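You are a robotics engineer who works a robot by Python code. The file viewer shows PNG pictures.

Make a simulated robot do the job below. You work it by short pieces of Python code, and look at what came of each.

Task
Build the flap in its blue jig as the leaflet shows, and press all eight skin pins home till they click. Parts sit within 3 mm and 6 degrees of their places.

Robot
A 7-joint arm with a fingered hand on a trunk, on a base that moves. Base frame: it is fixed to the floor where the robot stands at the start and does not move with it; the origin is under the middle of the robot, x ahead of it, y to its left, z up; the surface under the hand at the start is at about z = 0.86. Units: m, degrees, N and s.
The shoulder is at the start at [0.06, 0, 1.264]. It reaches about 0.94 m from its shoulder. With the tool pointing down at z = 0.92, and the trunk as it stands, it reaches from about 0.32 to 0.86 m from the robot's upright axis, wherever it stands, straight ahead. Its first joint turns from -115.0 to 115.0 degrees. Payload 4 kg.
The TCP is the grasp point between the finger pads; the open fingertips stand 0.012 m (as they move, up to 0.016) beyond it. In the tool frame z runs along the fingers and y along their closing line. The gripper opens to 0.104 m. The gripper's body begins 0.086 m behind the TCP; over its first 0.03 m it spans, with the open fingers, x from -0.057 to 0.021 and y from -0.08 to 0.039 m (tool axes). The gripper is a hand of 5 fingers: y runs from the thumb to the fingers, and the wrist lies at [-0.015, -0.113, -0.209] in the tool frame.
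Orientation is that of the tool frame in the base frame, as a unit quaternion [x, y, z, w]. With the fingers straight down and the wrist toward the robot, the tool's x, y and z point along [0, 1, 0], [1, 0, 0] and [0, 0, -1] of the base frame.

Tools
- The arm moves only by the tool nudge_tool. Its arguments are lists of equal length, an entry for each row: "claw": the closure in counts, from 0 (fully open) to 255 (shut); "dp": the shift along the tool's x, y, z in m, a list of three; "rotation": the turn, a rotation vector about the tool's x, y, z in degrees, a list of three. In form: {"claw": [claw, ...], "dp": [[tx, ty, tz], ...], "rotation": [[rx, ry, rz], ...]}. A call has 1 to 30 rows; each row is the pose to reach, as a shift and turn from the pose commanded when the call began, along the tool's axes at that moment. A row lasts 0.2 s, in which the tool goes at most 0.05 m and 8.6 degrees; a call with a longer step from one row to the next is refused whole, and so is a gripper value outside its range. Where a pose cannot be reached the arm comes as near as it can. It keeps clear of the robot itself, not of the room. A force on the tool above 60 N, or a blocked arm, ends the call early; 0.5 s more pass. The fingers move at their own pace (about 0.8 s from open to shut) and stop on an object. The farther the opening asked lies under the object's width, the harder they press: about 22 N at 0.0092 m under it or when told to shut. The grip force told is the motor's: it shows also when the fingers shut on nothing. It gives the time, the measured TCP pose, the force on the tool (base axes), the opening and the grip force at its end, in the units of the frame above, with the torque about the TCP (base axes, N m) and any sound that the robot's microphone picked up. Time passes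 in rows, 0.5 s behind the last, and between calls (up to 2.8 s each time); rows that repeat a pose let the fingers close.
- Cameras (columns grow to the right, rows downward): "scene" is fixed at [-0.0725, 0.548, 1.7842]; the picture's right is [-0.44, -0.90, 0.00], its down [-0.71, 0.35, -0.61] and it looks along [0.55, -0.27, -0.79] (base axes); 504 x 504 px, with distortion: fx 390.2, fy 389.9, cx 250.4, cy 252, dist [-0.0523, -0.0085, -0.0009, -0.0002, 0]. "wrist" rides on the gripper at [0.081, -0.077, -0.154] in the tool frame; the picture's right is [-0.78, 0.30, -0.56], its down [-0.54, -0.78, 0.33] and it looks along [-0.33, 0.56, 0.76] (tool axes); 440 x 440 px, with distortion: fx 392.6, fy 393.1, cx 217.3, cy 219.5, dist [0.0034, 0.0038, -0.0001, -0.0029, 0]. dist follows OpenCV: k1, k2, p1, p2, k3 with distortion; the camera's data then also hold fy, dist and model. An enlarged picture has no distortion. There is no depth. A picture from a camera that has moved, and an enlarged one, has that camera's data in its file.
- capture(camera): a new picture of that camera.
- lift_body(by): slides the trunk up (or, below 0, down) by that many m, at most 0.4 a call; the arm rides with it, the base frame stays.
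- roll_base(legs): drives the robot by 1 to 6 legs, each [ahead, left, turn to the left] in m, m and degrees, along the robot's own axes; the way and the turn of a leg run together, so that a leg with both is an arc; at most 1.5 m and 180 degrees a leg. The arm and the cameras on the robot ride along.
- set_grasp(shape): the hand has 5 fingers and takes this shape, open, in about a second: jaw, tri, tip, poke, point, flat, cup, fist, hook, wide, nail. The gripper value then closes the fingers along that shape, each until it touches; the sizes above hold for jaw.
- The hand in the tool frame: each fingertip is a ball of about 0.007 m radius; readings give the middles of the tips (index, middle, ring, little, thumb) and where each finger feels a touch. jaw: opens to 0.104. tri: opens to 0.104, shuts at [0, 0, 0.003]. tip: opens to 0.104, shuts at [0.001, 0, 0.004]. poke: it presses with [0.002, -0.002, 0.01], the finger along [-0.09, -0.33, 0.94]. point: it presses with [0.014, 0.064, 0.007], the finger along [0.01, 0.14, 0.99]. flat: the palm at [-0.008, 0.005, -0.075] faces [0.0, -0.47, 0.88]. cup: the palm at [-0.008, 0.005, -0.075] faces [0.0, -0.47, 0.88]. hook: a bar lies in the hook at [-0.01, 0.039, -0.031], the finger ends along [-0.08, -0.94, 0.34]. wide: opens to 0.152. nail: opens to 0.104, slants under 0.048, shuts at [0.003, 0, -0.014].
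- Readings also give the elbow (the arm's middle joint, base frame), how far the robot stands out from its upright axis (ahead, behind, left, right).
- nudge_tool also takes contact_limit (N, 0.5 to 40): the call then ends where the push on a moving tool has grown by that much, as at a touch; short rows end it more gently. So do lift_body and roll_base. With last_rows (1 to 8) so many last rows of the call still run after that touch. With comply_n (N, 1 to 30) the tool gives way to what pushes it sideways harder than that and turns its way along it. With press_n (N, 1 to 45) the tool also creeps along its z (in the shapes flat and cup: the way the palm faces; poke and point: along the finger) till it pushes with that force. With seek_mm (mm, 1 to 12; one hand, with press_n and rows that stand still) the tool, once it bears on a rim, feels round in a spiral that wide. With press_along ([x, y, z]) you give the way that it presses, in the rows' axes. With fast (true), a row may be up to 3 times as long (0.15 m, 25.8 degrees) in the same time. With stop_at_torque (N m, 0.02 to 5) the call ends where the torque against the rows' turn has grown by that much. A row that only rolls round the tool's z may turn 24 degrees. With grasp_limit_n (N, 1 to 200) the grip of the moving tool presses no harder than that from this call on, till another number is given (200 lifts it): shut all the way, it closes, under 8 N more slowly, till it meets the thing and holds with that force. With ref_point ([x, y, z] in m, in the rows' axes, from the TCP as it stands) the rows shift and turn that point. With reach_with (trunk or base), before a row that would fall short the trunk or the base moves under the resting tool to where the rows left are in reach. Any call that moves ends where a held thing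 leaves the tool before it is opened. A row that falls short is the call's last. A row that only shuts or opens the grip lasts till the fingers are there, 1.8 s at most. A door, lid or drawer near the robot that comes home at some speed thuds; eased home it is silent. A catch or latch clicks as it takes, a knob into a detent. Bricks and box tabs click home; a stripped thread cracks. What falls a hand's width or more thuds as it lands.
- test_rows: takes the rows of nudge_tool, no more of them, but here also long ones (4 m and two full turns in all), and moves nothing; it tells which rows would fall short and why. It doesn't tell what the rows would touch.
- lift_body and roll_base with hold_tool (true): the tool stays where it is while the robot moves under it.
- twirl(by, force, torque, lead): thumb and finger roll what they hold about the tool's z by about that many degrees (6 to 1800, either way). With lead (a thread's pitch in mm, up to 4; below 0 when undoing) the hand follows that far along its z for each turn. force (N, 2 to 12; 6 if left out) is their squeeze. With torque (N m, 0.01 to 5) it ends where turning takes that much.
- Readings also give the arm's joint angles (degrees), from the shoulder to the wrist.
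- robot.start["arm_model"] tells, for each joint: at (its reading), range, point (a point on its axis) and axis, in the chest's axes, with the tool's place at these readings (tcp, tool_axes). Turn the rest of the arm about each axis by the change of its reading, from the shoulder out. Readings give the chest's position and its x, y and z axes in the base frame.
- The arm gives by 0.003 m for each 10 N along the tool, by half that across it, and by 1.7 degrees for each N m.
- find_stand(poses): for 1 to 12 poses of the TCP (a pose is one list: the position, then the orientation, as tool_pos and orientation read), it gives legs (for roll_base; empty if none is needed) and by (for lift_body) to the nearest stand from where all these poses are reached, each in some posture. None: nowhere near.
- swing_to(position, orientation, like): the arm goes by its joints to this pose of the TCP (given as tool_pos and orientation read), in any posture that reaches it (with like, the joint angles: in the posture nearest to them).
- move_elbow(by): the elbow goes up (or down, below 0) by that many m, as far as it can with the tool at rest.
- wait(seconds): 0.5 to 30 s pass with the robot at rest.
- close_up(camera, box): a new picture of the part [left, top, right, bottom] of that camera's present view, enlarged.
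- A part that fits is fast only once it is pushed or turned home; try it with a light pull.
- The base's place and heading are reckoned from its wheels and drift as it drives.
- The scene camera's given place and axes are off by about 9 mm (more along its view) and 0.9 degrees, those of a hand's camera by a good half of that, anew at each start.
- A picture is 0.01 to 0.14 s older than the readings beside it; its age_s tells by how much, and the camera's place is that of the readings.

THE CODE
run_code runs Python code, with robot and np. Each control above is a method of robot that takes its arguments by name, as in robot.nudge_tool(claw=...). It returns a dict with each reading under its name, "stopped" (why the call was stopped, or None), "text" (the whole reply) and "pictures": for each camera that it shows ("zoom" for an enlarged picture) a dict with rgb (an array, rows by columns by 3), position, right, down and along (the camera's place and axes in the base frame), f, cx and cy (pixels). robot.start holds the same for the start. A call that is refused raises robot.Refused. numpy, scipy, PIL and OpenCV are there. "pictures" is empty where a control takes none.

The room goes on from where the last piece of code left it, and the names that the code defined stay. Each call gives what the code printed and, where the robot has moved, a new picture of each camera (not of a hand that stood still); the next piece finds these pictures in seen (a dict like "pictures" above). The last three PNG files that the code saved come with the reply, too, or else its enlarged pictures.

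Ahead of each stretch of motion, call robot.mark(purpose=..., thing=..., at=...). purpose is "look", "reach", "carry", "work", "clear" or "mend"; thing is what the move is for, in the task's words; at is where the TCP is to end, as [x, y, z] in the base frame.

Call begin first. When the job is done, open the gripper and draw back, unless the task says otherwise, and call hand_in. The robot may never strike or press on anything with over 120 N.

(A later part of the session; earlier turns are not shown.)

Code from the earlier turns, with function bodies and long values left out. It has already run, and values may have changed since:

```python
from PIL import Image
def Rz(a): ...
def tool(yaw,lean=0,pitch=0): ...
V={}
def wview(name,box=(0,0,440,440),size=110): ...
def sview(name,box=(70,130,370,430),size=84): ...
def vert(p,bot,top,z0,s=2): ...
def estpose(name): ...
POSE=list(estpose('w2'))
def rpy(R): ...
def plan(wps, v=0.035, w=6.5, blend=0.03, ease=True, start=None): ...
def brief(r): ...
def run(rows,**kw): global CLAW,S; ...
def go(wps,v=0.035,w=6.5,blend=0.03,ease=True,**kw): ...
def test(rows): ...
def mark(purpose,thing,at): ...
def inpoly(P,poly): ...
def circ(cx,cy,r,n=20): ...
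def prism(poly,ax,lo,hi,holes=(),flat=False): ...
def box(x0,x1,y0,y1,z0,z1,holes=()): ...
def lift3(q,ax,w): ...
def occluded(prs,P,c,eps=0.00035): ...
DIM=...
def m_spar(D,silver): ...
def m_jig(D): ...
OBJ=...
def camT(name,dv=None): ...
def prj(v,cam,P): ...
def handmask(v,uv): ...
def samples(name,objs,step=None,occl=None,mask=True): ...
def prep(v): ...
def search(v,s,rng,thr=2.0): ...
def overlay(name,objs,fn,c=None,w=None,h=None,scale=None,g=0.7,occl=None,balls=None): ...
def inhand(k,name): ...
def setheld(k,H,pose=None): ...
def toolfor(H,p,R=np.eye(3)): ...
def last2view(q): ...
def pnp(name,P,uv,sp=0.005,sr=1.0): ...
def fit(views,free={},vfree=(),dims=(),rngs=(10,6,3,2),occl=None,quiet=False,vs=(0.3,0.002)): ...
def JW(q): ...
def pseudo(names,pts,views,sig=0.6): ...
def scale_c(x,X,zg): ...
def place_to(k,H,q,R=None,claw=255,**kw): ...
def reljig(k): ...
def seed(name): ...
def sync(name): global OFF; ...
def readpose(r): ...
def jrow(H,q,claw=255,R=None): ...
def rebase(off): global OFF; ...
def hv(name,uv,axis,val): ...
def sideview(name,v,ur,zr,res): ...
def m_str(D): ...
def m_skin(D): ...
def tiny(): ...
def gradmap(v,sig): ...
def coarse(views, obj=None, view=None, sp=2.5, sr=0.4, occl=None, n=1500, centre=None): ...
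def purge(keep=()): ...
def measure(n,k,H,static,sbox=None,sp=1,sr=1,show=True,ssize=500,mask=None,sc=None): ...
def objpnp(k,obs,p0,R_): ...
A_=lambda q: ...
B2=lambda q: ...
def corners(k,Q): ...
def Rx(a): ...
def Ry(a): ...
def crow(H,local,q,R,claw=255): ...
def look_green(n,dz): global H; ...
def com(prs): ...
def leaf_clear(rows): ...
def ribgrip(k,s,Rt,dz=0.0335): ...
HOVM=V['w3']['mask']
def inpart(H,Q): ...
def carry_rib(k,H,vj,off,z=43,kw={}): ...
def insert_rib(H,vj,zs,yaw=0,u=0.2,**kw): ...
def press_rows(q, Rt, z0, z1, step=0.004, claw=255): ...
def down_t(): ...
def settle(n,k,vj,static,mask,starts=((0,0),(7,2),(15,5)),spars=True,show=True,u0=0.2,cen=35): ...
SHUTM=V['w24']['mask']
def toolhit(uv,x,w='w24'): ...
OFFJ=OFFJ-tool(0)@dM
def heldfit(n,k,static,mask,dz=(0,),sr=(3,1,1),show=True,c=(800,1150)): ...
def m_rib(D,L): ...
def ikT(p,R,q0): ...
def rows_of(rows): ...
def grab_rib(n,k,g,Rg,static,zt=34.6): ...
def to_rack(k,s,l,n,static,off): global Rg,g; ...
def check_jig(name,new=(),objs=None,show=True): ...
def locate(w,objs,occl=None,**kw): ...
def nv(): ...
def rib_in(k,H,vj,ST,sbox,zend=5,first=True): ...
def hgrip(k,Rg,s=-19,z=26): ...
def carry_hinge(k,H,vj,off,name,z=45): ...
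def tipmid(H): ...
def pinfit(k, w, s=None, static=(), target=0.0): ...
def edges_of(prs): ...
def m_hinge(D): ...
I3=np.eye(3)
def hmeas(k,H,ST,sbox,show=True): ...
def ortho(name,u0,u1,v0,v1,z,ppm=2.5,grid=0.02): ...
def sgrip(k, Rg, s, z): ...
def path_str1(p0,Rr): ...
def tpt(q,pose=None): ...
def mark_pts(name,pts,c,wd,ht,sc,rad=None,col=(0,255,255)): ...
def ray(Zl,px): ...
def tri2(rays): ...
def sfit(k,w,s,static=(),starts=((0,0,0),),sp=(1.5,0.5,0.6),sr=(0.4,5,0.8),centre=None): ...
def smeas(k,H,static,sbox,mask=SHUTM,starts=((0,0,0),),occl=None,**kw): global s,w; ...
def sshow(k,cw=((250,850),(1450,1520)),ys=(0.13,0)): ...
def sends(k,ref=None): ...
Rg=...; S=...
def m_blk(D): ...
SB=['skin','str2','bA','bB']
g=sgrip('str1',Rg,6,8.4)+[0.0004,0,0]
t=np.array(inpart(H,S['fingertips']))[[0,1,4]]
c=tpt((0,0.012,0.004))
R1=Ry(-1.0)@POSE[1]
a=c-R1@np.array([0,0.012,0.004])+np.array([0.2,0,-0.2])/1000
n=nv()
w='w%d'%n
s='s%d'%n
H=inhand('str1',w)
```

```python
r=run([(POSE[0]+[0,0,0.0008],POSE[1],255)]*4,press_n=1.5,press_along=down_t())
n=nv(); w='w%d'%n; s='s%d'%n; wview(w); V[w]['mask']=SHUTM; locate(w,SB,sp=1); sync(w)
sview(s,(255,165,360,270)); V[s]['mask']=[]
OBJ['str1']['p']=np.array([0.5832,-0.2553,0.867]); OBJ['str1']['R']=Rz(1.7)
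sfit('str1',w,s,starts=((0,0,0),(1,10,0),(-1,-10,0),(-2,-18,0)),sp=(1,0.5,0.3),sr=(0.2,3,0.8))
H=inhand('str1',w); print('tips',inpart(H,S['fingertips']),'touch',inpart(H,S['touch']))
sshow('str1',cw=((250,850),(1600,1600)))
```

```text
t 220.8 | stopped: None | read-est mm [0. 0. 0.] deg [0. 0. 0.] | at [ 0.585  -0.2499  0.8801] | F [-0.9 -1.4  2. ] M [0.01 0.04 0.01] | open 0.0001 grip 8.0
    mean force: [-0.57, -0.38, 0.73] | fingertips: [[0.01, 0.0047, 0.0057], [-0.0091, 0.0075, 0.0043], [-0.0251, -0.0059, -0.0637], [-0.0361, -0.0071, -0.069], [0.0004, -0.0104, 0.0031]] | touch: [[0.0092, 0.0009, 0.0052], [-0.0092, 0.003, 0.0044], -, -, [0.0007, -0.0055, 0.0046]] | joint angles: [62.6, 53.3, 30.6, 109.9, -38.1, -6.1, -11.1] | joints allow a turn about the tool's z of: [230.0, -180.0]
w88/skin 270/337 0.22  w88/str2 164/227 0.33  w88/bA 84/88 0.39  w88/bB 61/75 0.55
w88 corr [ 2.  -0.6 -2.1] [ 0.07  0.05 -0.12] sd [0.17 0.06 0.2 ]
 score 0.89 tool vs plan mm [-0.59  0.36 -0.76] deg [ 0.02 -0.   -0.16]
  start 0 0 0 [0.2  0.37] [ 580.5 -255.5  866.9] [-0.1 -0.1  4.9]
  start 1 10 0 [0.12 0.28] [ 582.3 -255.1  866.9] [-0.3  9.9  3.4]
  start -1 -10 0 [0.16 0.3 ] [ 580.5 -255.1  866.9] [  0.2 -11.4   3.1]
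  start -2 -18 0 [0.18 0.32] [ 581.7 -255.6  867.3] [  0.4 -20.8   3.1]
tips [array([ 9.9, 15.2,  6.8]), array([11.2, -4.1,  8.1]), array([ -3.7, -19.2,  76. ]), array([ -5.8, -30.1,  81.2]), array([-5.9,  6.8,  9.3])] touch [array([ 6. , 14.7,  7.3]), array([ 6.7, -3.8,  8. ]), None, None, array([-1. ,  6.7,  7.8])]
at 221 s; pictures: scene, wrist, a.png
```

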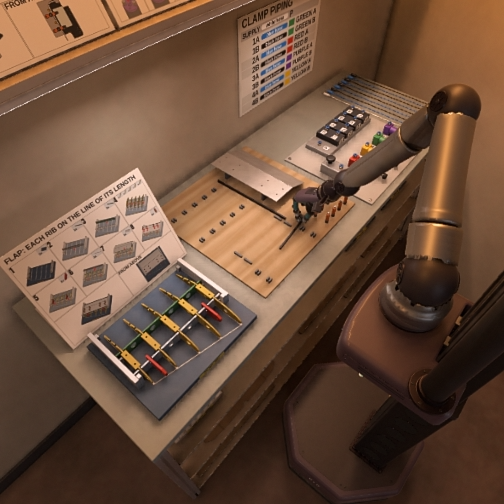

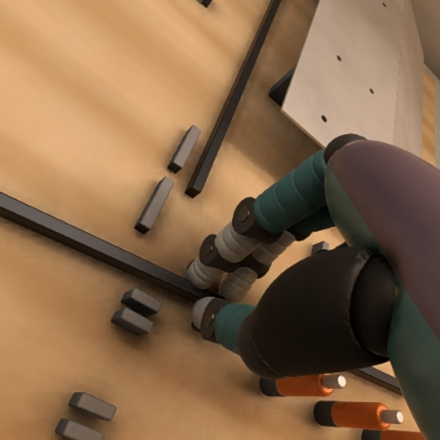

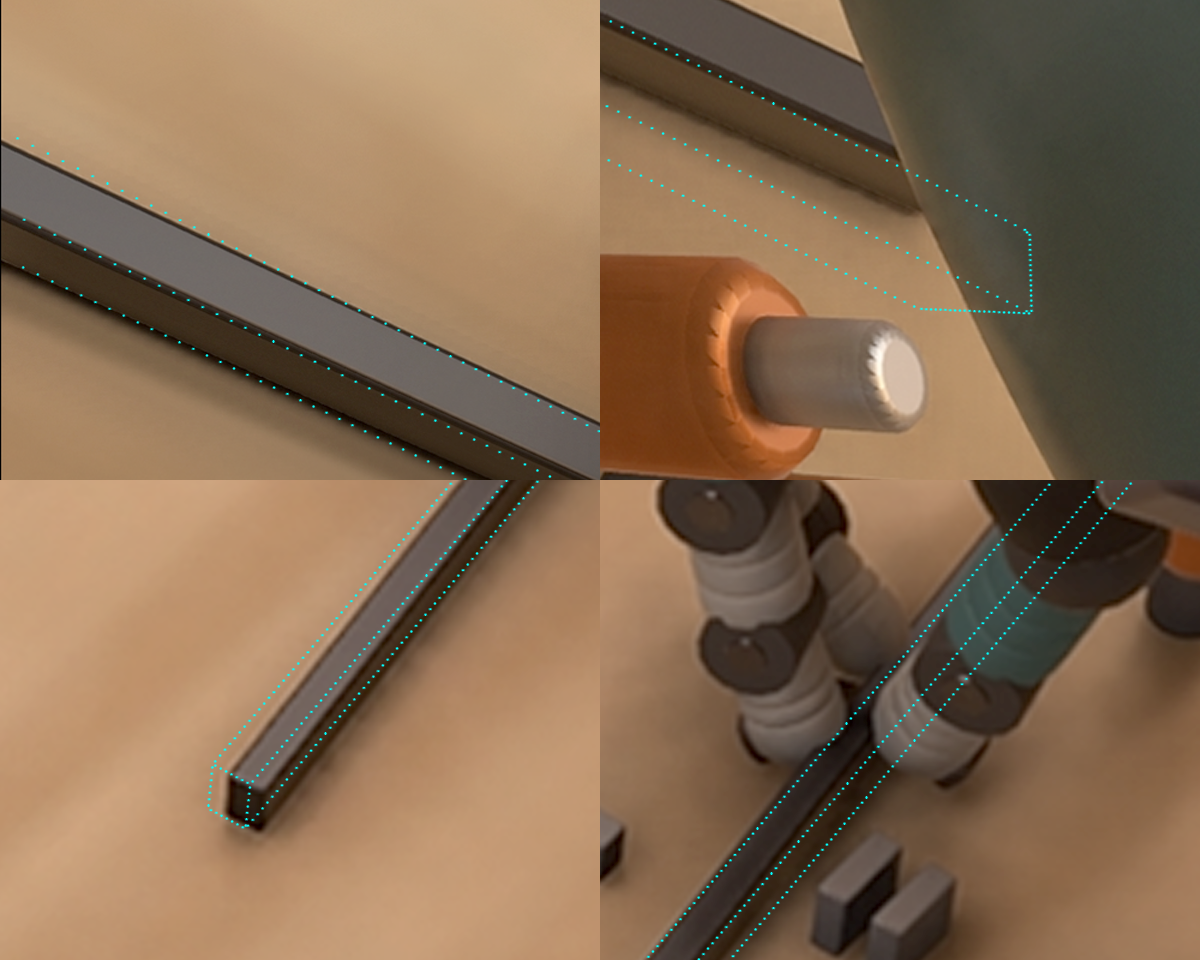

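```python
OBJ['str1']['p']=np.array([0.583,-0.2553,0.867]); OBJ['str1']['R']=Rz(7)
sfit('str1',w,s,starts=((0,0,0),(0,8,0),(0,0,-1),(0,5,1)),sp=(1,0.5,0.3),sr=(0.2,3,0.8))
H=inhand('str1',w); print('tips',inpart(H,S['fingertips']),'touch',inpart(H,S['touch'])); print(sends('str1'))
sshow('str1',cw=((250,850),(1550,1500)))
```

```text
start 0 0 0 [0.77 0.59] [ 582.7 -255.2  866.2] [0.1 3.4 6.7]
  start 0 8 0 [0.67 0.44] [ 582.2 -255.5  867.4] [-0.6  6.2  6.5]
  start 0 0 -1 [0.61 0.61] [ 582.7 -255.5  866.4] [0.  2.8 6.7]
  start 0 5 1 [0.76 0.59] [ 582.7 -255.5  866.4] [-0.2  3.5  6.6]
tips [array([ 7.7, 14.9,  7.9]), array([ 8.3, -4.4,  9.4]), array([-11.2, -18.6,  76.3]), array([-13.9, -29.4,  81.4]), array([-8.5,  7.1,  9.4])] touch [array([ 3.8, 14.5,  8.1]), array([ 3.8, -4. ,  9. ]), None, None, array([-3.5,  6.8,  8.3])]
[array([ 600.2, -403.6,   -1.2]), array([ 565.2, -106.9,    0.4])]
at 221 s; pictures: a.png
```

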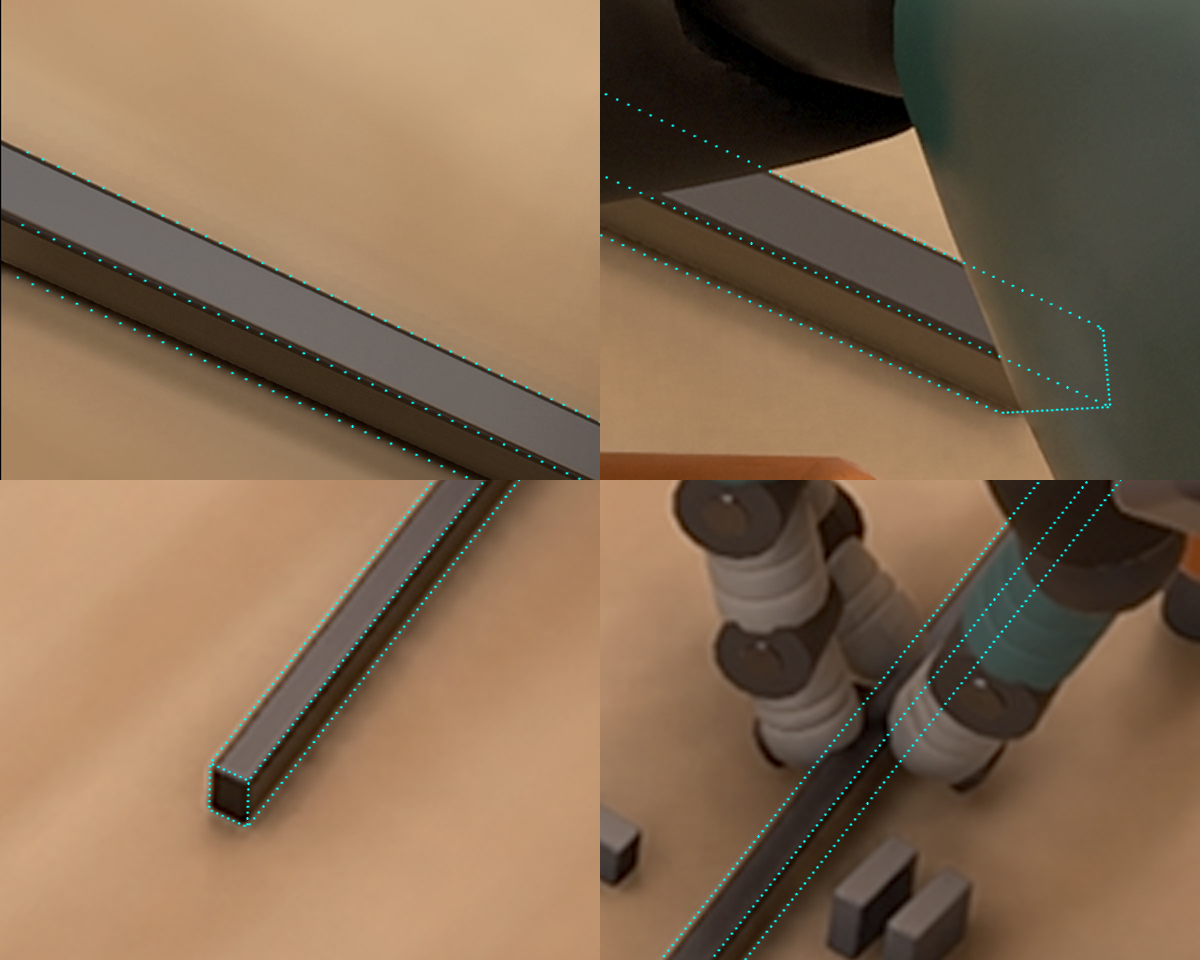

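```python
o=OBJ['str1']; gp=np.array([0,0.006,0]); R_=o['R'].copy(); q0=o['p']+R_@gp; q0[2]=0.8667
H=(POSE[1].T@(q0-R_@gp-POSE[0]),H[1])
def spose(H,gp,q,R,claw=255): return toolfor(H,np.array(q)-R@np.array(gp),R)+(claw,)
Rf=Rz(-5.7)@R_; q1=np.array([0.6105,q0[1],0.8667])
mark('mend','first stringer',spose(H,gp,q1+[0,0,0.006],Rf)[0])
rows=plan([spose(H,gp,q0+[0,0,0.0125],R_)+(0.005,),spose(H,gp,q1+[0,0,0.0125],Rf),spose(H,gp,q1+[0,0,0.0075],Rx(1)@Rf)+(0.004,)],v=0.008,w=2,blend=0.002)
print([((x[0]-POSE[0])*1000).round(1) for x in rows]); r=run(rows)
H=smeas('str1',H,['skin','str2','bB'],(255,165,360,270),sp=(0.7,0.5,1),sr=(1,3,0.8),starts=((0,0,0),(0,0,1),(0,0,-1),(0,8,0)))
print(sends('str1'))
Image.fromarray(np.hstack([overlay(w,['str1'],None,(879,879),1750,1750,0.4),overlay(s,['str1'],None,OBJ['str1']['p'],560,560,1.25)])).save('a.png')
```

```text
[array([ 0. , -0. ,  2.4]), array([ 0. , -0. ,  7.2]), array([ 0. , -0. , 11.9]), array([ 6.8, -0.1, 12.5]), array([14.4, -0.1, 12.5]), array([22.1, -0.2, 12.5]), array([28.5, -0.3, 11.9]), array([28.5, -0.4,  8.8]), array([28.5, -0.5,  7.5])]
t 222.9 | stopped: None | read-est mm [1.6 0.3 0.6] deg [-0.18 -0.04 -0.02] | at [ 0.6129 -0.25    0.8868] | F [-1.1 -0.8  0.1] M [-0.01  0.    0.01] | open 0.0001 grip 8.3
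    fingertips: [[0.01, 0.0047, 0.0057], [-0.0091, 0.0075, 0.0043], [-0.0248, -0.004, -0.0648], [-0.0365, -0.0056, -0.0699], [0.0004, -0.0104, 0.0031]] | touch: [[0.0092, -0.0001, 0.0034], [-0.0088, 0.0017, 0.0042], -, -, [0.0002, -0.0053, 0.0028]] | joint angles: [54.6, 51.4, 25.3, 107.0, -30.8, -6.6, -6.8] | joints allow a turn about the tool's z of: [220.0, -180.0]
w89/skin 264/342 0.23  w89/str2 220/280 0.26  w89/bB 74/83 0.38
w89 corr [ 0.1 -0.9 -2. ] [-0.11  0.1  -0.22] sd [0.16 0.06 0.21]
 score 0.89 tool vs plan mm [-0.22 -0.49  0.32] deg [-0.4  -0.05 -0.29]
  start 0 0 0 [0.7  0.52] [ 611.1 -256.3  873.9] [ 1.1 -0.7 -0.1]
  start 0 0 1 [0.7 0.5] [ 611.2 -255.9  873.6] [ 1.6 -0.8  0.1]
  start 0 0 -1 [0.58 0.59] [ 611.3 -255.8  873.5] [ 0.7 -0.6 -0.3]
  start 0 8 0 [0.52 0.48] [ 610.3 -255.5  874.2] [1.7 4.8 0.5]
tips [array([ 7.3, 15.5,  7.3]), array([ 8.3, -3.8,  8.8]), array([-8.6,  7.4, 10. ])] touch [array([ 2.5, 15.2,  9.6]), array([ 2.5, -2.9,  8.9]), None, None, array([-3.6,  6.7, 10.3])]
[array([ 610.8, -405.6,    4.3]), array([ 611.4, -106.9,   10.3])]
at 223 s; pictures: scene, wrist, a.png
```

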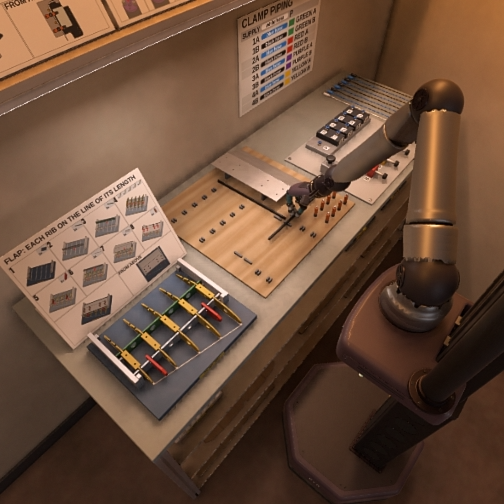

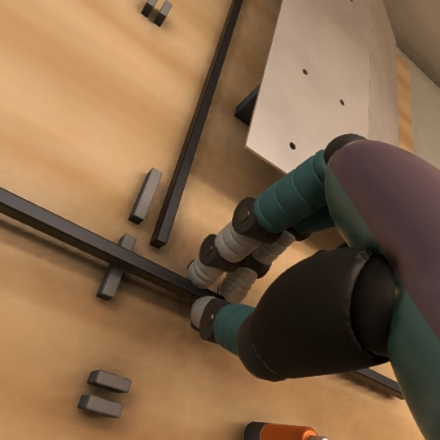

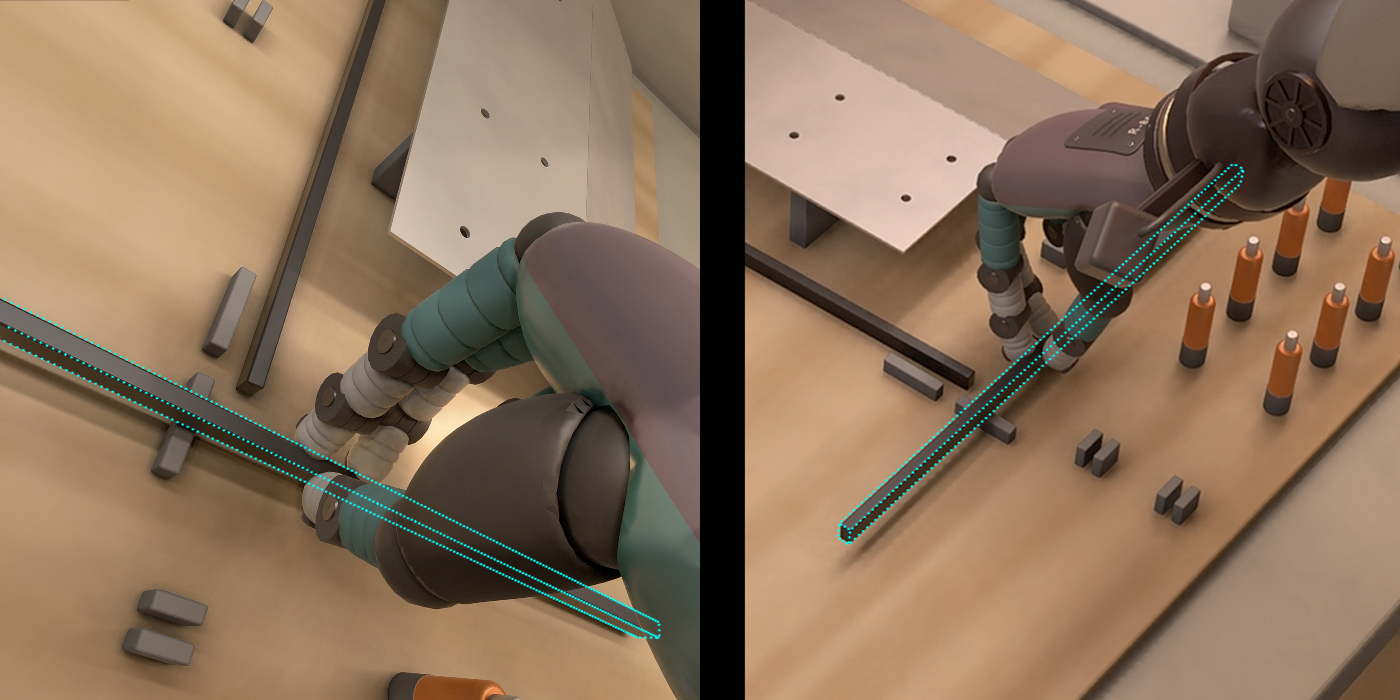

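```python
p0,Rr=POSE[0].copy(),POSE[1].copy(); R1=Rx(0.8)@Rr
r=run([(p0+[0,0,-0.0013],R1,255),(p0+[0,0,-0.0013],R1,212)])
o=OBJ['str1']; o['R']=Rx(2.2)@Rz(0); o['p']=np.array([0.6111,-0.2558,0.8667+0.0058])
Rg=Rx(2.2)@Ry(-2.5)@tool(-2); g=sgrip('str1',Rg,-22,6.3)
mark('reach','first stringer',g)
r=go([(g,Rg,214)],v=0.009,w=2.5)
n=nv(); w='w%d'%n; s='s%d'%n; wview(w); V[w]['mask']=HOVM; locate(w,['skin','str2','bB'],sp=1,occl=['str1']); sync(w)
sview(s,(255,165,360,270)); V[s]['mask']=[]
sfit('str1',w,s,starts=((0,0,0),(0,0,1),(0,0,-1)),sp=(1,0.5,0.2),sr=(0.1,1,0.8))
fit({w:['str1'],s:['str1']},free={'str1':((1,1,0.5),(0.1,0.5,0.5))},rngs=(3,2))
H=inhand('str1',w); print('tips',inpart(H,S['fingertips'])); print(sends('str1'))
Image.fromarray(np.hstack([overlay(w,['str1'],None,(879,879),1750,1750,0.4),overlay(s,['str1'],None,OBJ['str1']['p'],560,560,1.25)])).save('a.png')
```

```text
t 224.6 | stopped: None | read-est mm [-1.3 -0.6 -2.2] deg [-0.1  -0.13  0.37] | at [ 0.6127 -0.2505  0.8858] | F [0.2 0.  0.4] M [-0.01  0.03  0.01] | open 0.0165 grip 0.0
    fingertips: [[0.0097, 0.0158, 0.0054], [-0.0092, 0.0155, 0.0042], [-0.0243, -0.0055, -0.0575], [-0.0371, -0.0078, -0.0637], [-0.0005, -0.017, 0.0034]] | joint angles: [55.9, 52.2, 26.6, 106.6, -31.4, -6.0, -6.9] | joints allow a turn about the tool's z of: [220.0, -180.0]
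t 226.0 | stopped: None | read-est mm [-0.8 -1.4  0.1] deg [0.11 0.01 0.11] | at [ 0.6109 -0.2782  0.8816] | F [-1.1  0.1 -0.1] M [-0.01 -0.   -0.01] | open 0.0157 grip 0.0
    fingertips: [[0.009, 0.0148, 0.0054], [-0.0092, 0.0155, 0.0042], [-0.025, -0.0071, -0.0556], [-0.0364, -0.0084, -0.0617], [0.0006, -0.0159, 0.0036]] | joint angles: [67.6, 58.4, 36.5, 103.2, -39.5, -1.4, -11.6] | joints allow a turn about the tool's z of: [230.0, -170.0]
w90/skin 268/343 0.25  w90/str2 241/243 0.22  w90/bB 71/87 0.69
w90 corr [ 1.5  0.3 -2.8] [ 0.01  0.08 -0.1 ] sd [0.16 0.07 0.2 ]
 score 0.88 tool vs plan mm [ 0.03  0.54 -0.38] deg [ 0.02  0.08 -0.01]
  start 0 0 0 [0.48 0.5 ] [ 611.1 -255.7  871.9] [ 2.2 -2.  -0.9]
  start 0 0 1 [0.48 0.5 ] [ 611.1 -255.7  871.9] [ 2.2 -2.  -0.9]
  start 0 0 -1 [0.45 0.51] [ 611.1 -255.7  871.9] [ 2.2 -2.  -0.9]
w90/str1 247/389 0.55  s90/str1 265/335 0.57
str1 p [ 611.12 -255.77  871.8 ] rot [ 2.15 -1.89 -0.9 ] sd [0.19 0.51 0.41] [0.08 0.29 0.05]
tips [array([ 15.5, -12.8,   5. ]), array([ 15.9, -31. ,   6.2]), array([ -7.6, -46.4,  65.8]), array([ -9.2, -57.8,  71.8]), array([-15.3, -20.6,   6.5])]
[array([ 608.9, -405. ,   -0.4]), array([ 613.4, -106.5,   10.9])]
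at 226 s; pictures: scene, wrist, a.png
```

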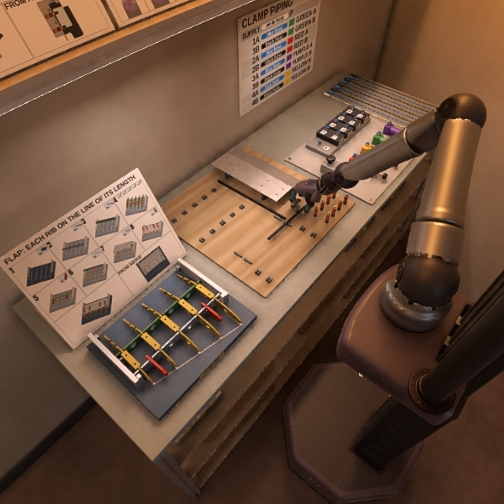

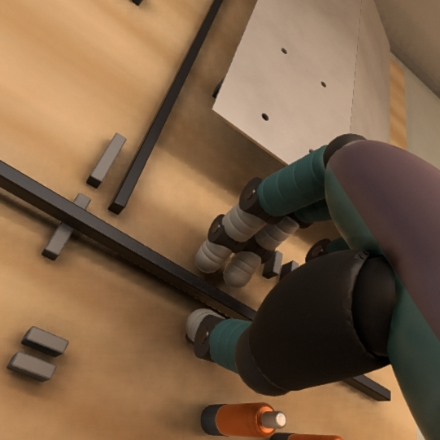

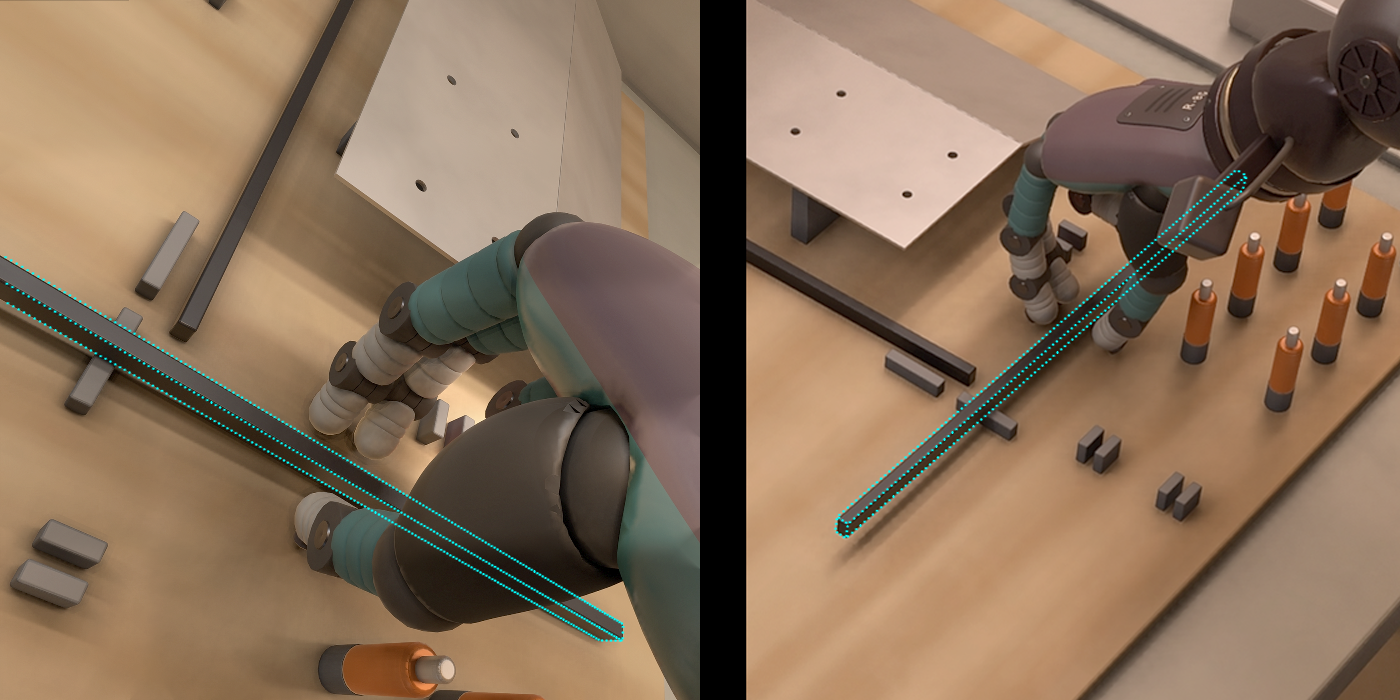

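```python
a=POSE[0]+np.array([0,-0.3,-0.7])/1000; Rr=POSE[1].copy()
r=run([(a,Rr,255)],grasp_limit_n=9)
H=inhand('str1',w); H=(H[0]+Rr.T@np.array([0,0.3,0.7])/1000,H[1])
mark('carry','first stringer',JW((123,-22,14)))
R1=Rx(-1.0)@Rr
r=run([(a+[0,0,0.004],Rr,255),(a+[0,0,0.012],R1,255),(a+[0,0,0.02],R1,255)])
H=smeas('str1',H,['skin','str2','bB','bA'],(255,165,360,270),sp=(0.7,0.5,1),sr=(1.2,3,1.2),starts=((0,0,0),(0,0,2),(0,0,-2),(0,8,0)))
print(sends('str1'))
Image.fromarray(np.hstack([overlay(w,['str1'],None,(879,879),1750,1750,0.4),overlay(s,['str1'],None,OBJ['str1']['p'],560,560,1.25)])).save('a.png')
```

```text
t 227.3 | stopped: None | read-est mm [0.2 0.1 0.1] deg [-0.06 -0.03 -0.04] | at [ 0.611  -0.2779  0.8806] | F [-1.3  0.1  0.3] M [ 0.04 -0.01  0.  ] | open 0.0 grip 9.0
    fingertips: [[0.0085, 0.0066, 0.0052], [-0.0092, 0.008, 0.0034], [-0.0251, -0.0078, -0.059], [-0.0356, -0.0077, -0.0649], [-0.0008, -0.0087, 0.0027]] | touch: [[0.0094, 0.0022, 0.0038], [-0.0091, 0.0026, 0.0043], -, -, [0.0002, -0.005, 0.0039]] | joint angles: [67.5, 58.6, 36.4, 103.1, -39.5, -1.5, -11.6] | joints allow a turn about the tool's z of: [230.0, -170.0]
t 228.6 | stopped: None | read-est mm [-0.   0.3 -1.4] deg [-0.02 -0.21  0.1 ] | at [ 0.611  -0.2779  0.9006] | F [ 0.   0.  -0.1] M [-0.02  0.01 -0.03] | open 0.0 grip 8.8
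    fingertips: [[0.0094, 0.0061, 0.0047], [-0.0092, 0.008, 0.0034], [-0.0247, -0.0054, -0.0648], [-0.0378, -0.0054, -0.0714], [-0.0008, -0.0087, 0.0027]] | touch: [[0.0095, 0.0011, 0.004], [-0.0106, 0.003, 0.0035], -, -, [-0.0005, -0.0043, 0.0041]] | joint angles: [67.8, 55.4, 37.0, 104.5, -38.8, -0.8, -11.2] | joints allow a turn about the tool's z of: [230.0, -180.0]
w91/skin 298/394 0.57  w91/str2 259/260 0.20  w91/bB 69/82 0.67  w91/bA 46/74 0.95
w91 corr [ 1.9 -1.  -1.7] [-0.09  0.09 -0.11] sd [0.14 0.08 0.22]
 score 0.87 tool vs plan mm [ 0.35 -0.28 -0.81] deg [-0.13 -0.19 -0.03]
  start 0 0 0 [0.98 0.52] [ 610.1 -256.6  889.6] [-1.4 -3.3  2.6]
  start 0 0 2 [0.97 0.53] [ 610.3 -256.5  889. ] [-1.1 -3.1  2.8]
  start 0 0 -2 [0.24 0.25] [ 612.3 -256.6  891.9] [-0.6  2.4  1.6]
  start 0 8 0 [0.21 0.24] [ 611.8 -256.7  892.4] [-0.3  3.9  1.8]
tips [array([  7.4, -12.9,   5.9]), array([  7.7, -31.7,   6.5]), array([ -8.2, -21.9,   7.7])] touch [array([  2.4, -12.4,   6.7]), array([  2.6, -32.6,   6.4]), None, None, array([ -3.8, -21.9,   6.3])]
[array([ 617.5, -405.7,   25.3]), array([ 603.1, -107.3,   19.4])]
at 229 s; pictures: scene, wrist, a.png
```

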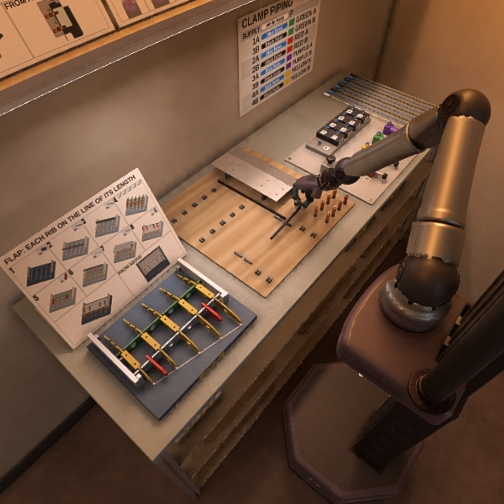

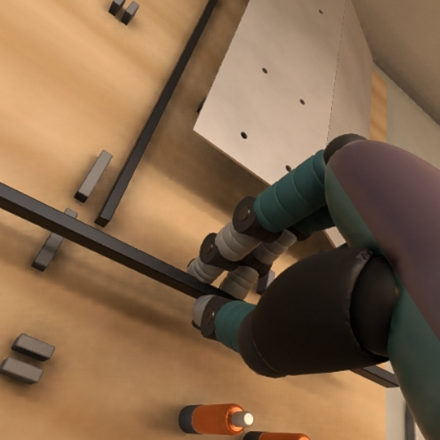

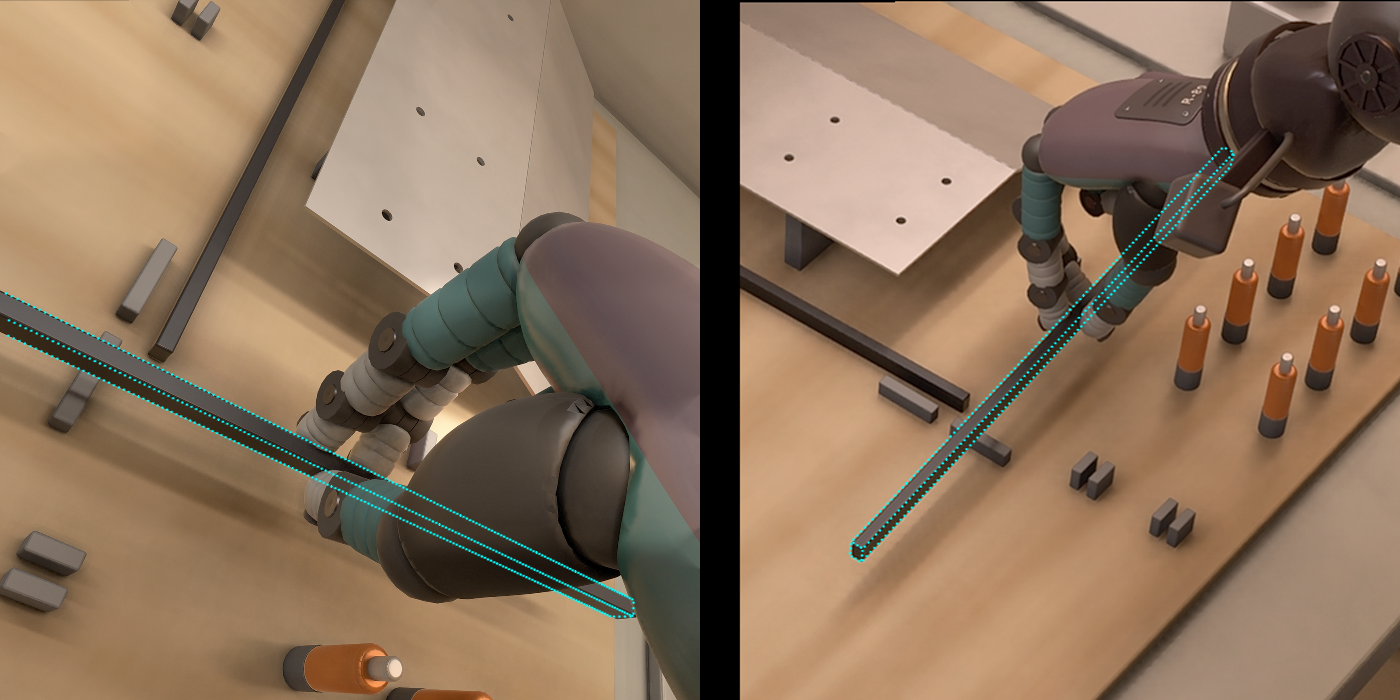

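```python
RJ=OBJ['jig']['R']
def carry_str(k,H,uj,off,z=52):
    pj,Rj=toolfor(H,JW((uj,0.2,z)),RJ); rebase(off); p0=POSE[0].copy()
    rows=plan([(np.array([p0[0]+0.003,p0[1]+0.05,pj[2]+0.002]),Rj,255,0.022),(np.array([pj[0]-0.01,0.1,pj[2]+0.01]),Rj,255),(np.array([pj[0],pj[1]-0.03,pj[2]+0.006]),Rj,255,0.03),(pj,Rj,255,0.018)],v=0.036,blend=0.04)
    print(len(rows),'rows, leaflet',leaf_clear(rows)); t=robot.test_rows(**rows_of(rows))['text']; print(t.split('\n')[0])
    if not t.startswith('every'): print(t); return None
    return run(rows)
r=carry_str('str1',H,123.5,OFFJ)
ST=['jig','silver','green','rib1','rib3','rib5','rib2','h1']
H=smeas('str1',H,ST,(76,240,270,400),sp=(0.7,0.5,1),sr=(1,2,1),starts=((0,0,0),(0,0,1),(0,0,-1)),occl=ST+['rib4'])
print(sends('str1','jig')); reljig('str1')
Image.fromarray(np.hstack([overlay(w,['str1']+ST,None,(879,879),1750,1750,0.4),overlay(s,['str1'],None,OBJ['str1']['p'],800,800,0.875)])).save('a.png')
```

```text
21 rows, leaflet 0.063
every row is in reach
t 233.8 | stopped: None | read-est mm [-4.1  0.9  3.4] deg [ 0.2  -0.09  0.48] | at [0.7017 0.2812 0.9422] | F [-1.  -0.2 -0.1] M [-0.04 -0.01  0.  ] | open 0.0 grip 9.0
    fingertips: [[0.01, 0.0059, 0.0045], [-0.0092, 0.008, 0.0034], [-0.0244, -0.0042, -0.0655], [-0.0378, -0.0054, -0.0714], [-0.0008, -0.0087, 0.0027]] | touch: [[0.0087, 0.0008, 0.005], [-0.0096, 0.0034, 0.004], -, -, [0.0004, -0.0036, 0.0041]] | joint angles: [-57.3, 56.1, -35.0, 84.2, 14.2, 17.2, 35.3] | joints allow a turn about the tool's z of: [100.0, -150.0]
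w92/jig 181/290 0.43  w92/green 357/361 0.24  w92/rib1 96/113 0.84  w92/rib5 272/322 0.27  w92/rib2 121/141 0.37
w92 corr [-2.7  1.3 -2.4] [-0.07 -0.07 -0.06] sd [0.04 0.05 0.09]
 score 0.8 tool vs plan mm [-3.    2.72  2.34] deg [ 0.03 -0.16  0.36]
  start 0 0 0 [0.62 0.46] [697.3 307.1 936.2] [1.3 1.7 0.8]
  start 0 0 1 [0.63 0.45] [697.2 306.6 936.4] [1.3 1.7 0.8]
  start 0 0 -1 [0.53 0.45] [697.1 306.7 936.7] [0.9 1.5 0.6]
tips [array([  7.8, -13.5,   4.6]), array([  8.1, -32.8,   5.5]), array([ -7.8, -22.9,   6. ])] touch [array([  2.6, -14.3,   4. ]), array([  3.5, -32.8,   4.8]), None, None, array([ -2.6, -22.2,   4.7])]
[array([ 121.64, -145.23,   53.01]), array([119.59,   4.12,  56.36]), array([117.54, 153.47,  59.71])]
str1 rel jig [119.59   4.12  56.36] [1.27 1.41 0.8 ]
at 234 s; pictures: scene, wrist, a.png
```

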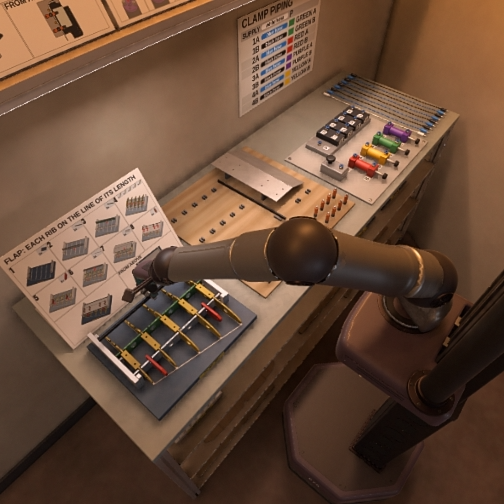

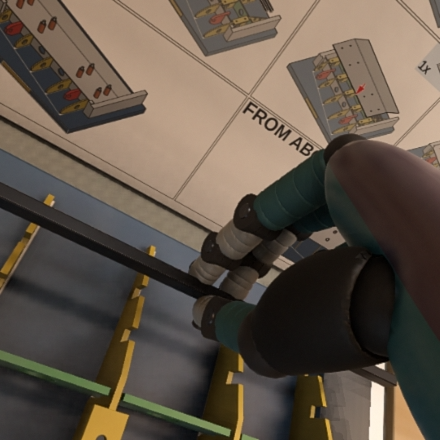

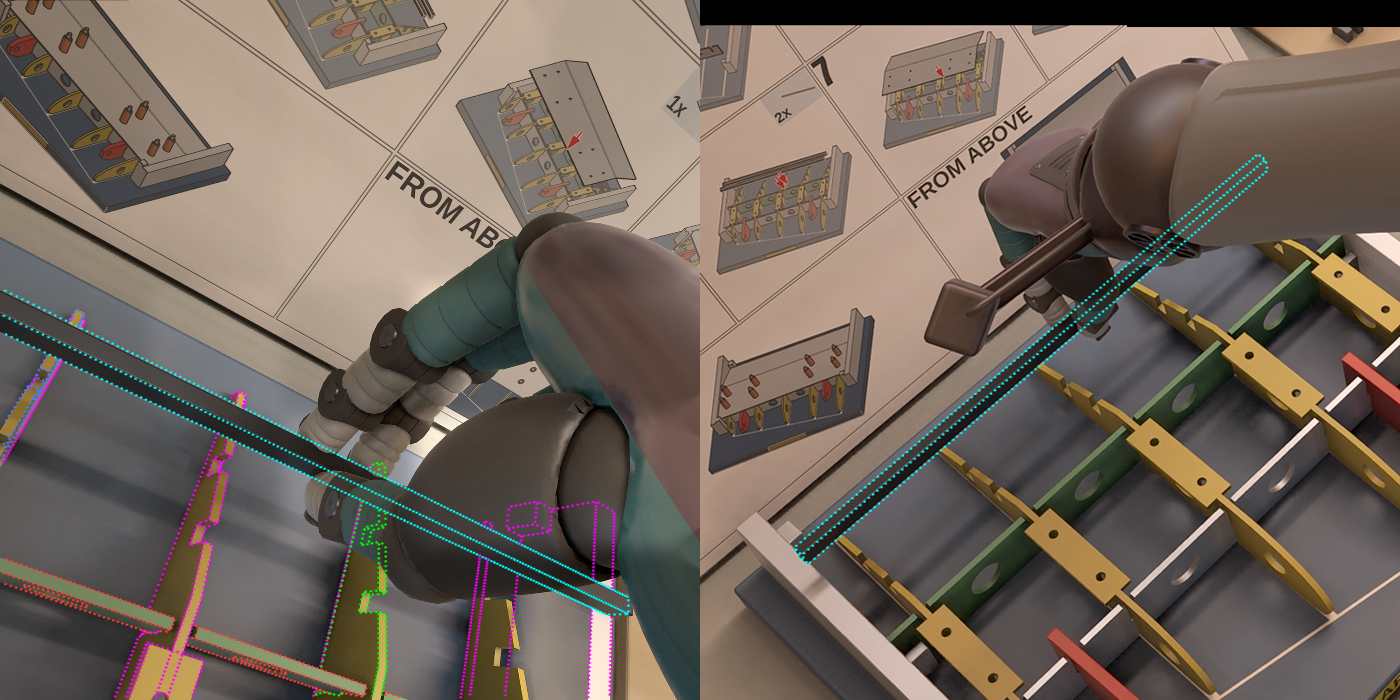

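```python
Image.fromarray(np.hstack([overlay(w,[],None,(530,1250),400,400,1.6),overlay(w,[],None,(950,1520),400,400,1.6)])).save('b.png')
def smask(k,s,y0=-170,y1=-3):
    o=OBJ[k]; uv=prj(V[s],camT(s),np.array([o['p']+o['R']@np.array([0,y/1000,0.004]) for y in (y0,y1)]))[0]; d=uv[1]-uv[0]; n_=np.array([-d[1],d[0]])/np.linalg.norm(d)*40
    V[s]['mask']=[[tuple(uv[0]+n_),tuple(uv[1]+n_),tuple(uv[1]-n_),tuple(uv[0]-n_)]]
def jmeas(k,H,starts=((0,0,0),(0,0,0.6),(0,0,-0.6)),show=True,extra=(),yv=(-170,-3),sbox=(76,240,230,380)):
    global w,s
    ST=['jig','green','rib1','rib5','rib2','rib4']+list(extra); OC=ST+['rib3']
    n=nv(); w='w%d'%n; s='s%d'%n; wview(w); V[w]['mask']=SHUTM; seed(w); setheld(k,H); locate(w,ST,occl=[k],sp=1.2); setheld(k,H,estpose(w))
    sview(s,sbox); smask(k,s,*yv)
    sfit(k,w,s,OC,starts=starts,sp=(0.5,0.5,0.5),sr=(0.5,1.5,0.5)); sync(w); H=inhand(k,w); purge([w,s])
    print('tips',[inpart(H,S['fingertips'])[i] for i in (0,1,4)]); print(sends(k,'jig')); reljig(k)
    if show:
        o=OBJ[k]; Image.fromarray(np.hstack([overlay(w,[k]+ST,None,(879,1150),1750,1200,0.5),np.vstack([overlay(s,[k],None,o['p']+o['R']@np.array([0,y,0]),170,100,3,occl=OC) for y in (0.125,0.035)])])).save('a.png')
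    else: tiny()
    return H
smask('str1',s); sfit('str1',w,s,ST+['rib4'],starts=((0,0,0),),sp=(0.5,0.5,0.5),sr=(0.5,1.5,0.5)); H=inhand('str1',w); print(sends('str1','jig'))
r=go([jrow(H,(124.5,0.2,50),255,I3),jrow(H,(124.5,0.2,45),255,I3)],v=0.004,w=1,blend=0)
H=jmeas('str1',H)
```

```text
start 0 0 0 [0.63 0.66] [696.9 307.1 937.2] [1.  1.5 0.7]
[array([ 120.94, -145.21,   54.84]), array([119.24,   4.16,  57.26]), array([117.53, 153.53,  59.69])]
t 235.3 | stopped: None | read-est mm [-0.2 -0.1  1. ] deg [ 0.29  0.25 -0.05] | at [0.7035 0.2801 0.9326] | F [-0.2  0.5 -0.3] M [-0.01  0.    0.02] | open 0.0 grip 9.2
    fingertips: [[0.01, 0.0059, 0.0045], [-0.0092, 0.008, 0.0034], [-0.0244, -0.0042, -0.0655], [-0.0378, -0.0054, -0.0714], [-0.0008, -0.0087, 0.0027]] | touch: [[0.0082, 0.0014, 0.0046], [-0.0104, 0.0025, 0.0042], -, -, [0.0005, -0.004, 0.004]] | joint angles: [-58.2, 58.3, -36.5, 84.3, 14.4, 15.5, 36.9] | joints allow a turn about the tool's z of: [100.0, -150.0]
w93/jig 130/169 0.43  w93/green 312/314 0.25  w93/rib1 69/75 0.73  w93/rib5 271/306 0.31  w93/rib2 116/136 0.34  w93/rib4 105/109 0.38
w93 corr [-3.3  0.2 -1.9] [-0.03 -0.22 -0.09] sd [0.03 0.04 0.09]
 score 0.9 tool vs plan mm [-0.5  -1.42  0.33] deg [ 0.19 -0.07 -0.12]
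  start 0 0 0 [0.64 0.85] [701.8 302.  925.1] [ 0.1  0.2 -0.2]
  start 0 0 0.6 [0.64 0.88] [701.8 302.  925.1] [ 0.1  0.1 -0.2]
  start 0 0 -0.6 [0.64 0.82] [701.8 302.  925. ] [ 0.   0.2 -0.2]
tips [array([  8.2, -13.8,   3.7]), array([  8.5, -33.1,   4.4]), array([ -7.4, -23.3,   5. ])]
[array([ 123.7 , -150.34,   45.21]), array([124.11,  -0.94,  45.24]), array([124.52, 148.46,  45.27])]
str1 rel jig [124.11  -0.94  45.24] [ 0.01 -0.1  -0.16]
at 235 s; pictures: scene, wrist, b.png, a.png
```

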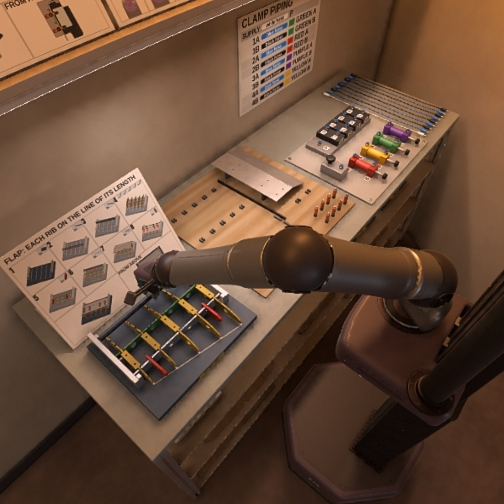

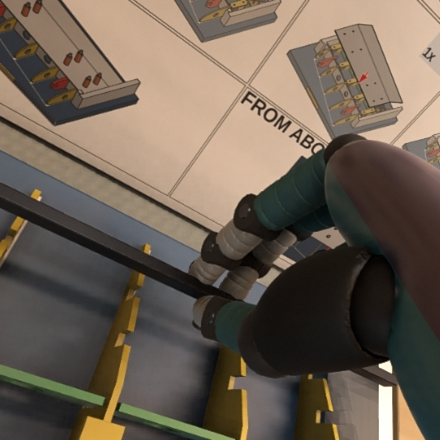

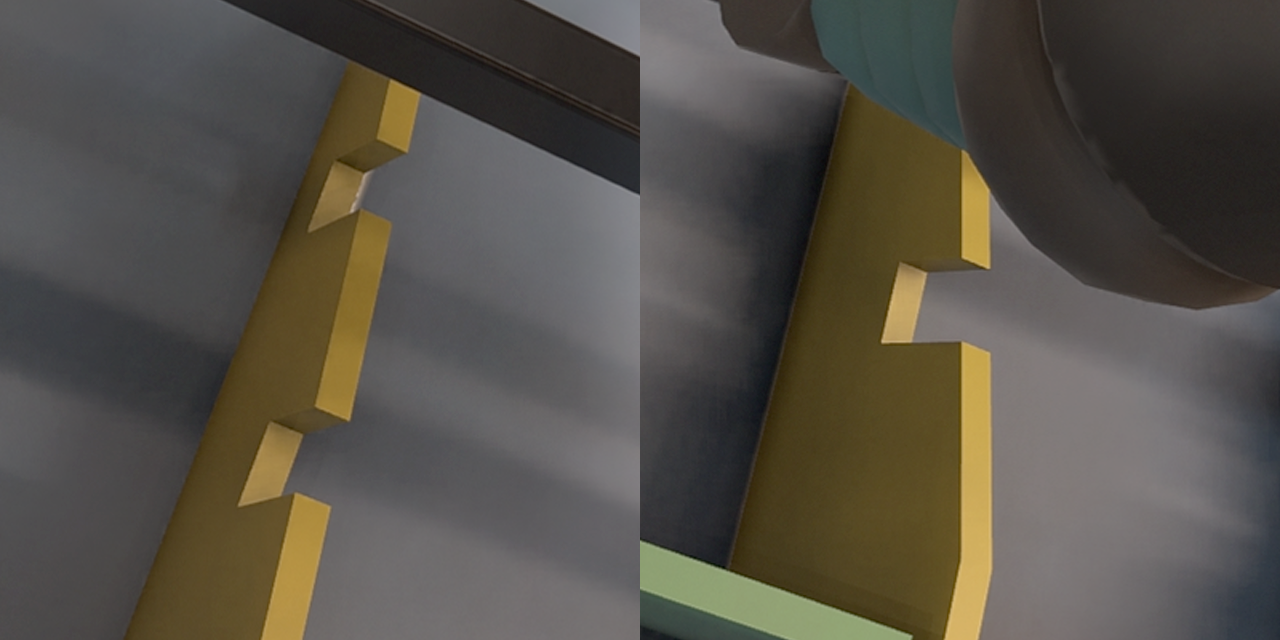

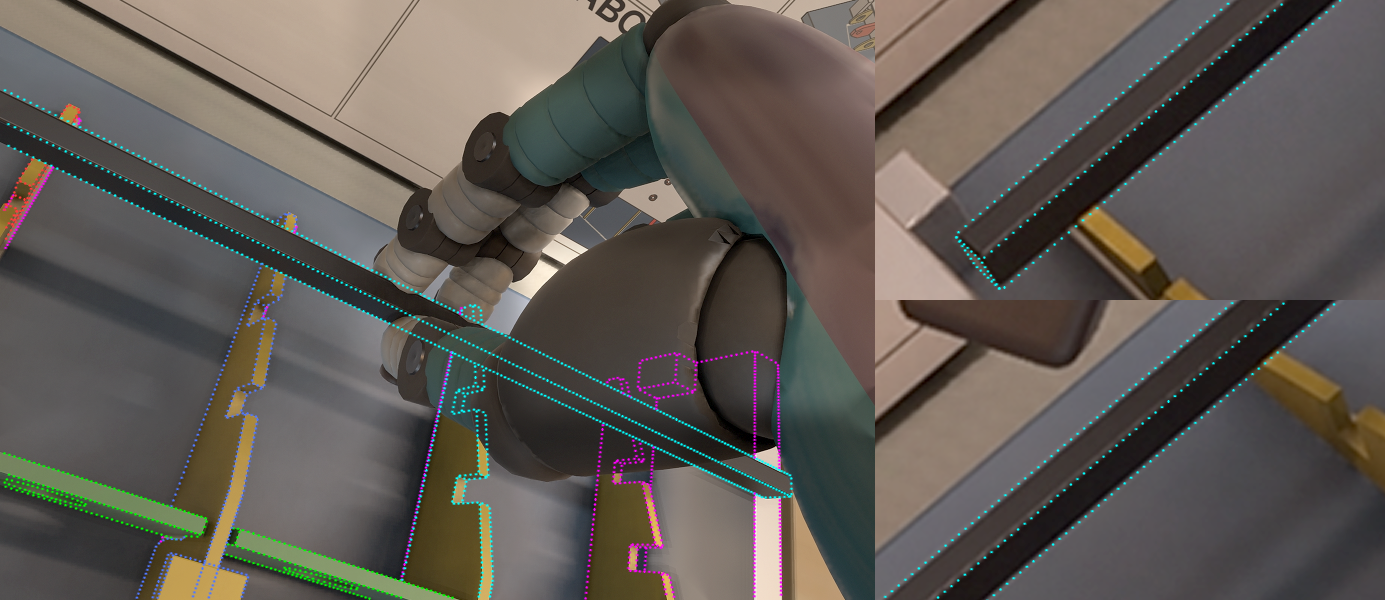

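```python
r=run([jrow(H,(124.3,0.2,z),255,I3) for z in (45,43.5,41,37,32,27,24)])
H=jmeas('str1',H)
```

```text
t 237.1 | stopped: None | read-est mm [ 0.5 -1.  -1.1] deg [ 0.12 -0.04 -0.09] | at [0.7032 0.2798 0.9117] | F [0.  0.1 0. ] M [-0.03  0.01  0.03] | open 0.0 grip 9.0
    fingertips: [[0.0075, 0.0048, 0.0043], [-0.0092, 0.008, 0.0034], [-0.0244, -0.0042, -0.0655], [-0.0378, -0.0054, -0.0714], [-0.001, -0.0086, 0.0036]] | touch: [[0.0083, 0.0003, 0.0042], [-0.0097, 0.0032, 0.0029], -, -, [0.0, -0.0037, 0.0034]] | joint angles: [-57.8, 61.0, -35.9, 83.5, 15.0, 13.8, 37.6] | joints allow a turn about the tool's z of: [100.0, -150.0]
w94/jig 101/117 0.35  w94/green 335/337 0.31  w94/rib1 86/104 0.82  w94/rib5 289/322 0.33  w94/rib2 87/104 0.38  w94/rib4 113/115 0.38
w94 corr [-3.8  0.6 -1.5] [-0.12 -0.02 -0.09] sd [0.02 0.02 0.07]
 score 0.9 tool vs plan mm [ 0.    0.27 -0.18] deg [-0.02 -0.02 -0.18]
  start 0 0 0 [0.61 0.82] [702.1 303.2 903.2] [-0.7  0.  -0.6]
  start 0 0 0.6 [0.85 0.89] [702.  303.5 903.5] [ 0.  -2.2 -0.2]
  start 0 0 -0.6 [0.62 0.82] [702.  303.2 903.2] [-0.7  0.  -0.6]
tips [array([  7. , -16.2,   3.8]), array([  8.7, -33.2,   4.2]), array([ -7.1, -23.5,   4.6])]
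[array([ 123.78, -148.89,   23.64]), array([124.41,   0.51,  23.62]), array([125.05, 149.9 ,  23.6 ])]
str1 rel jig [124.41   0.51  23.62] [-0.01 -2.49 -0.24]
at 237 s; pictures: scene, wrist, a.png
```

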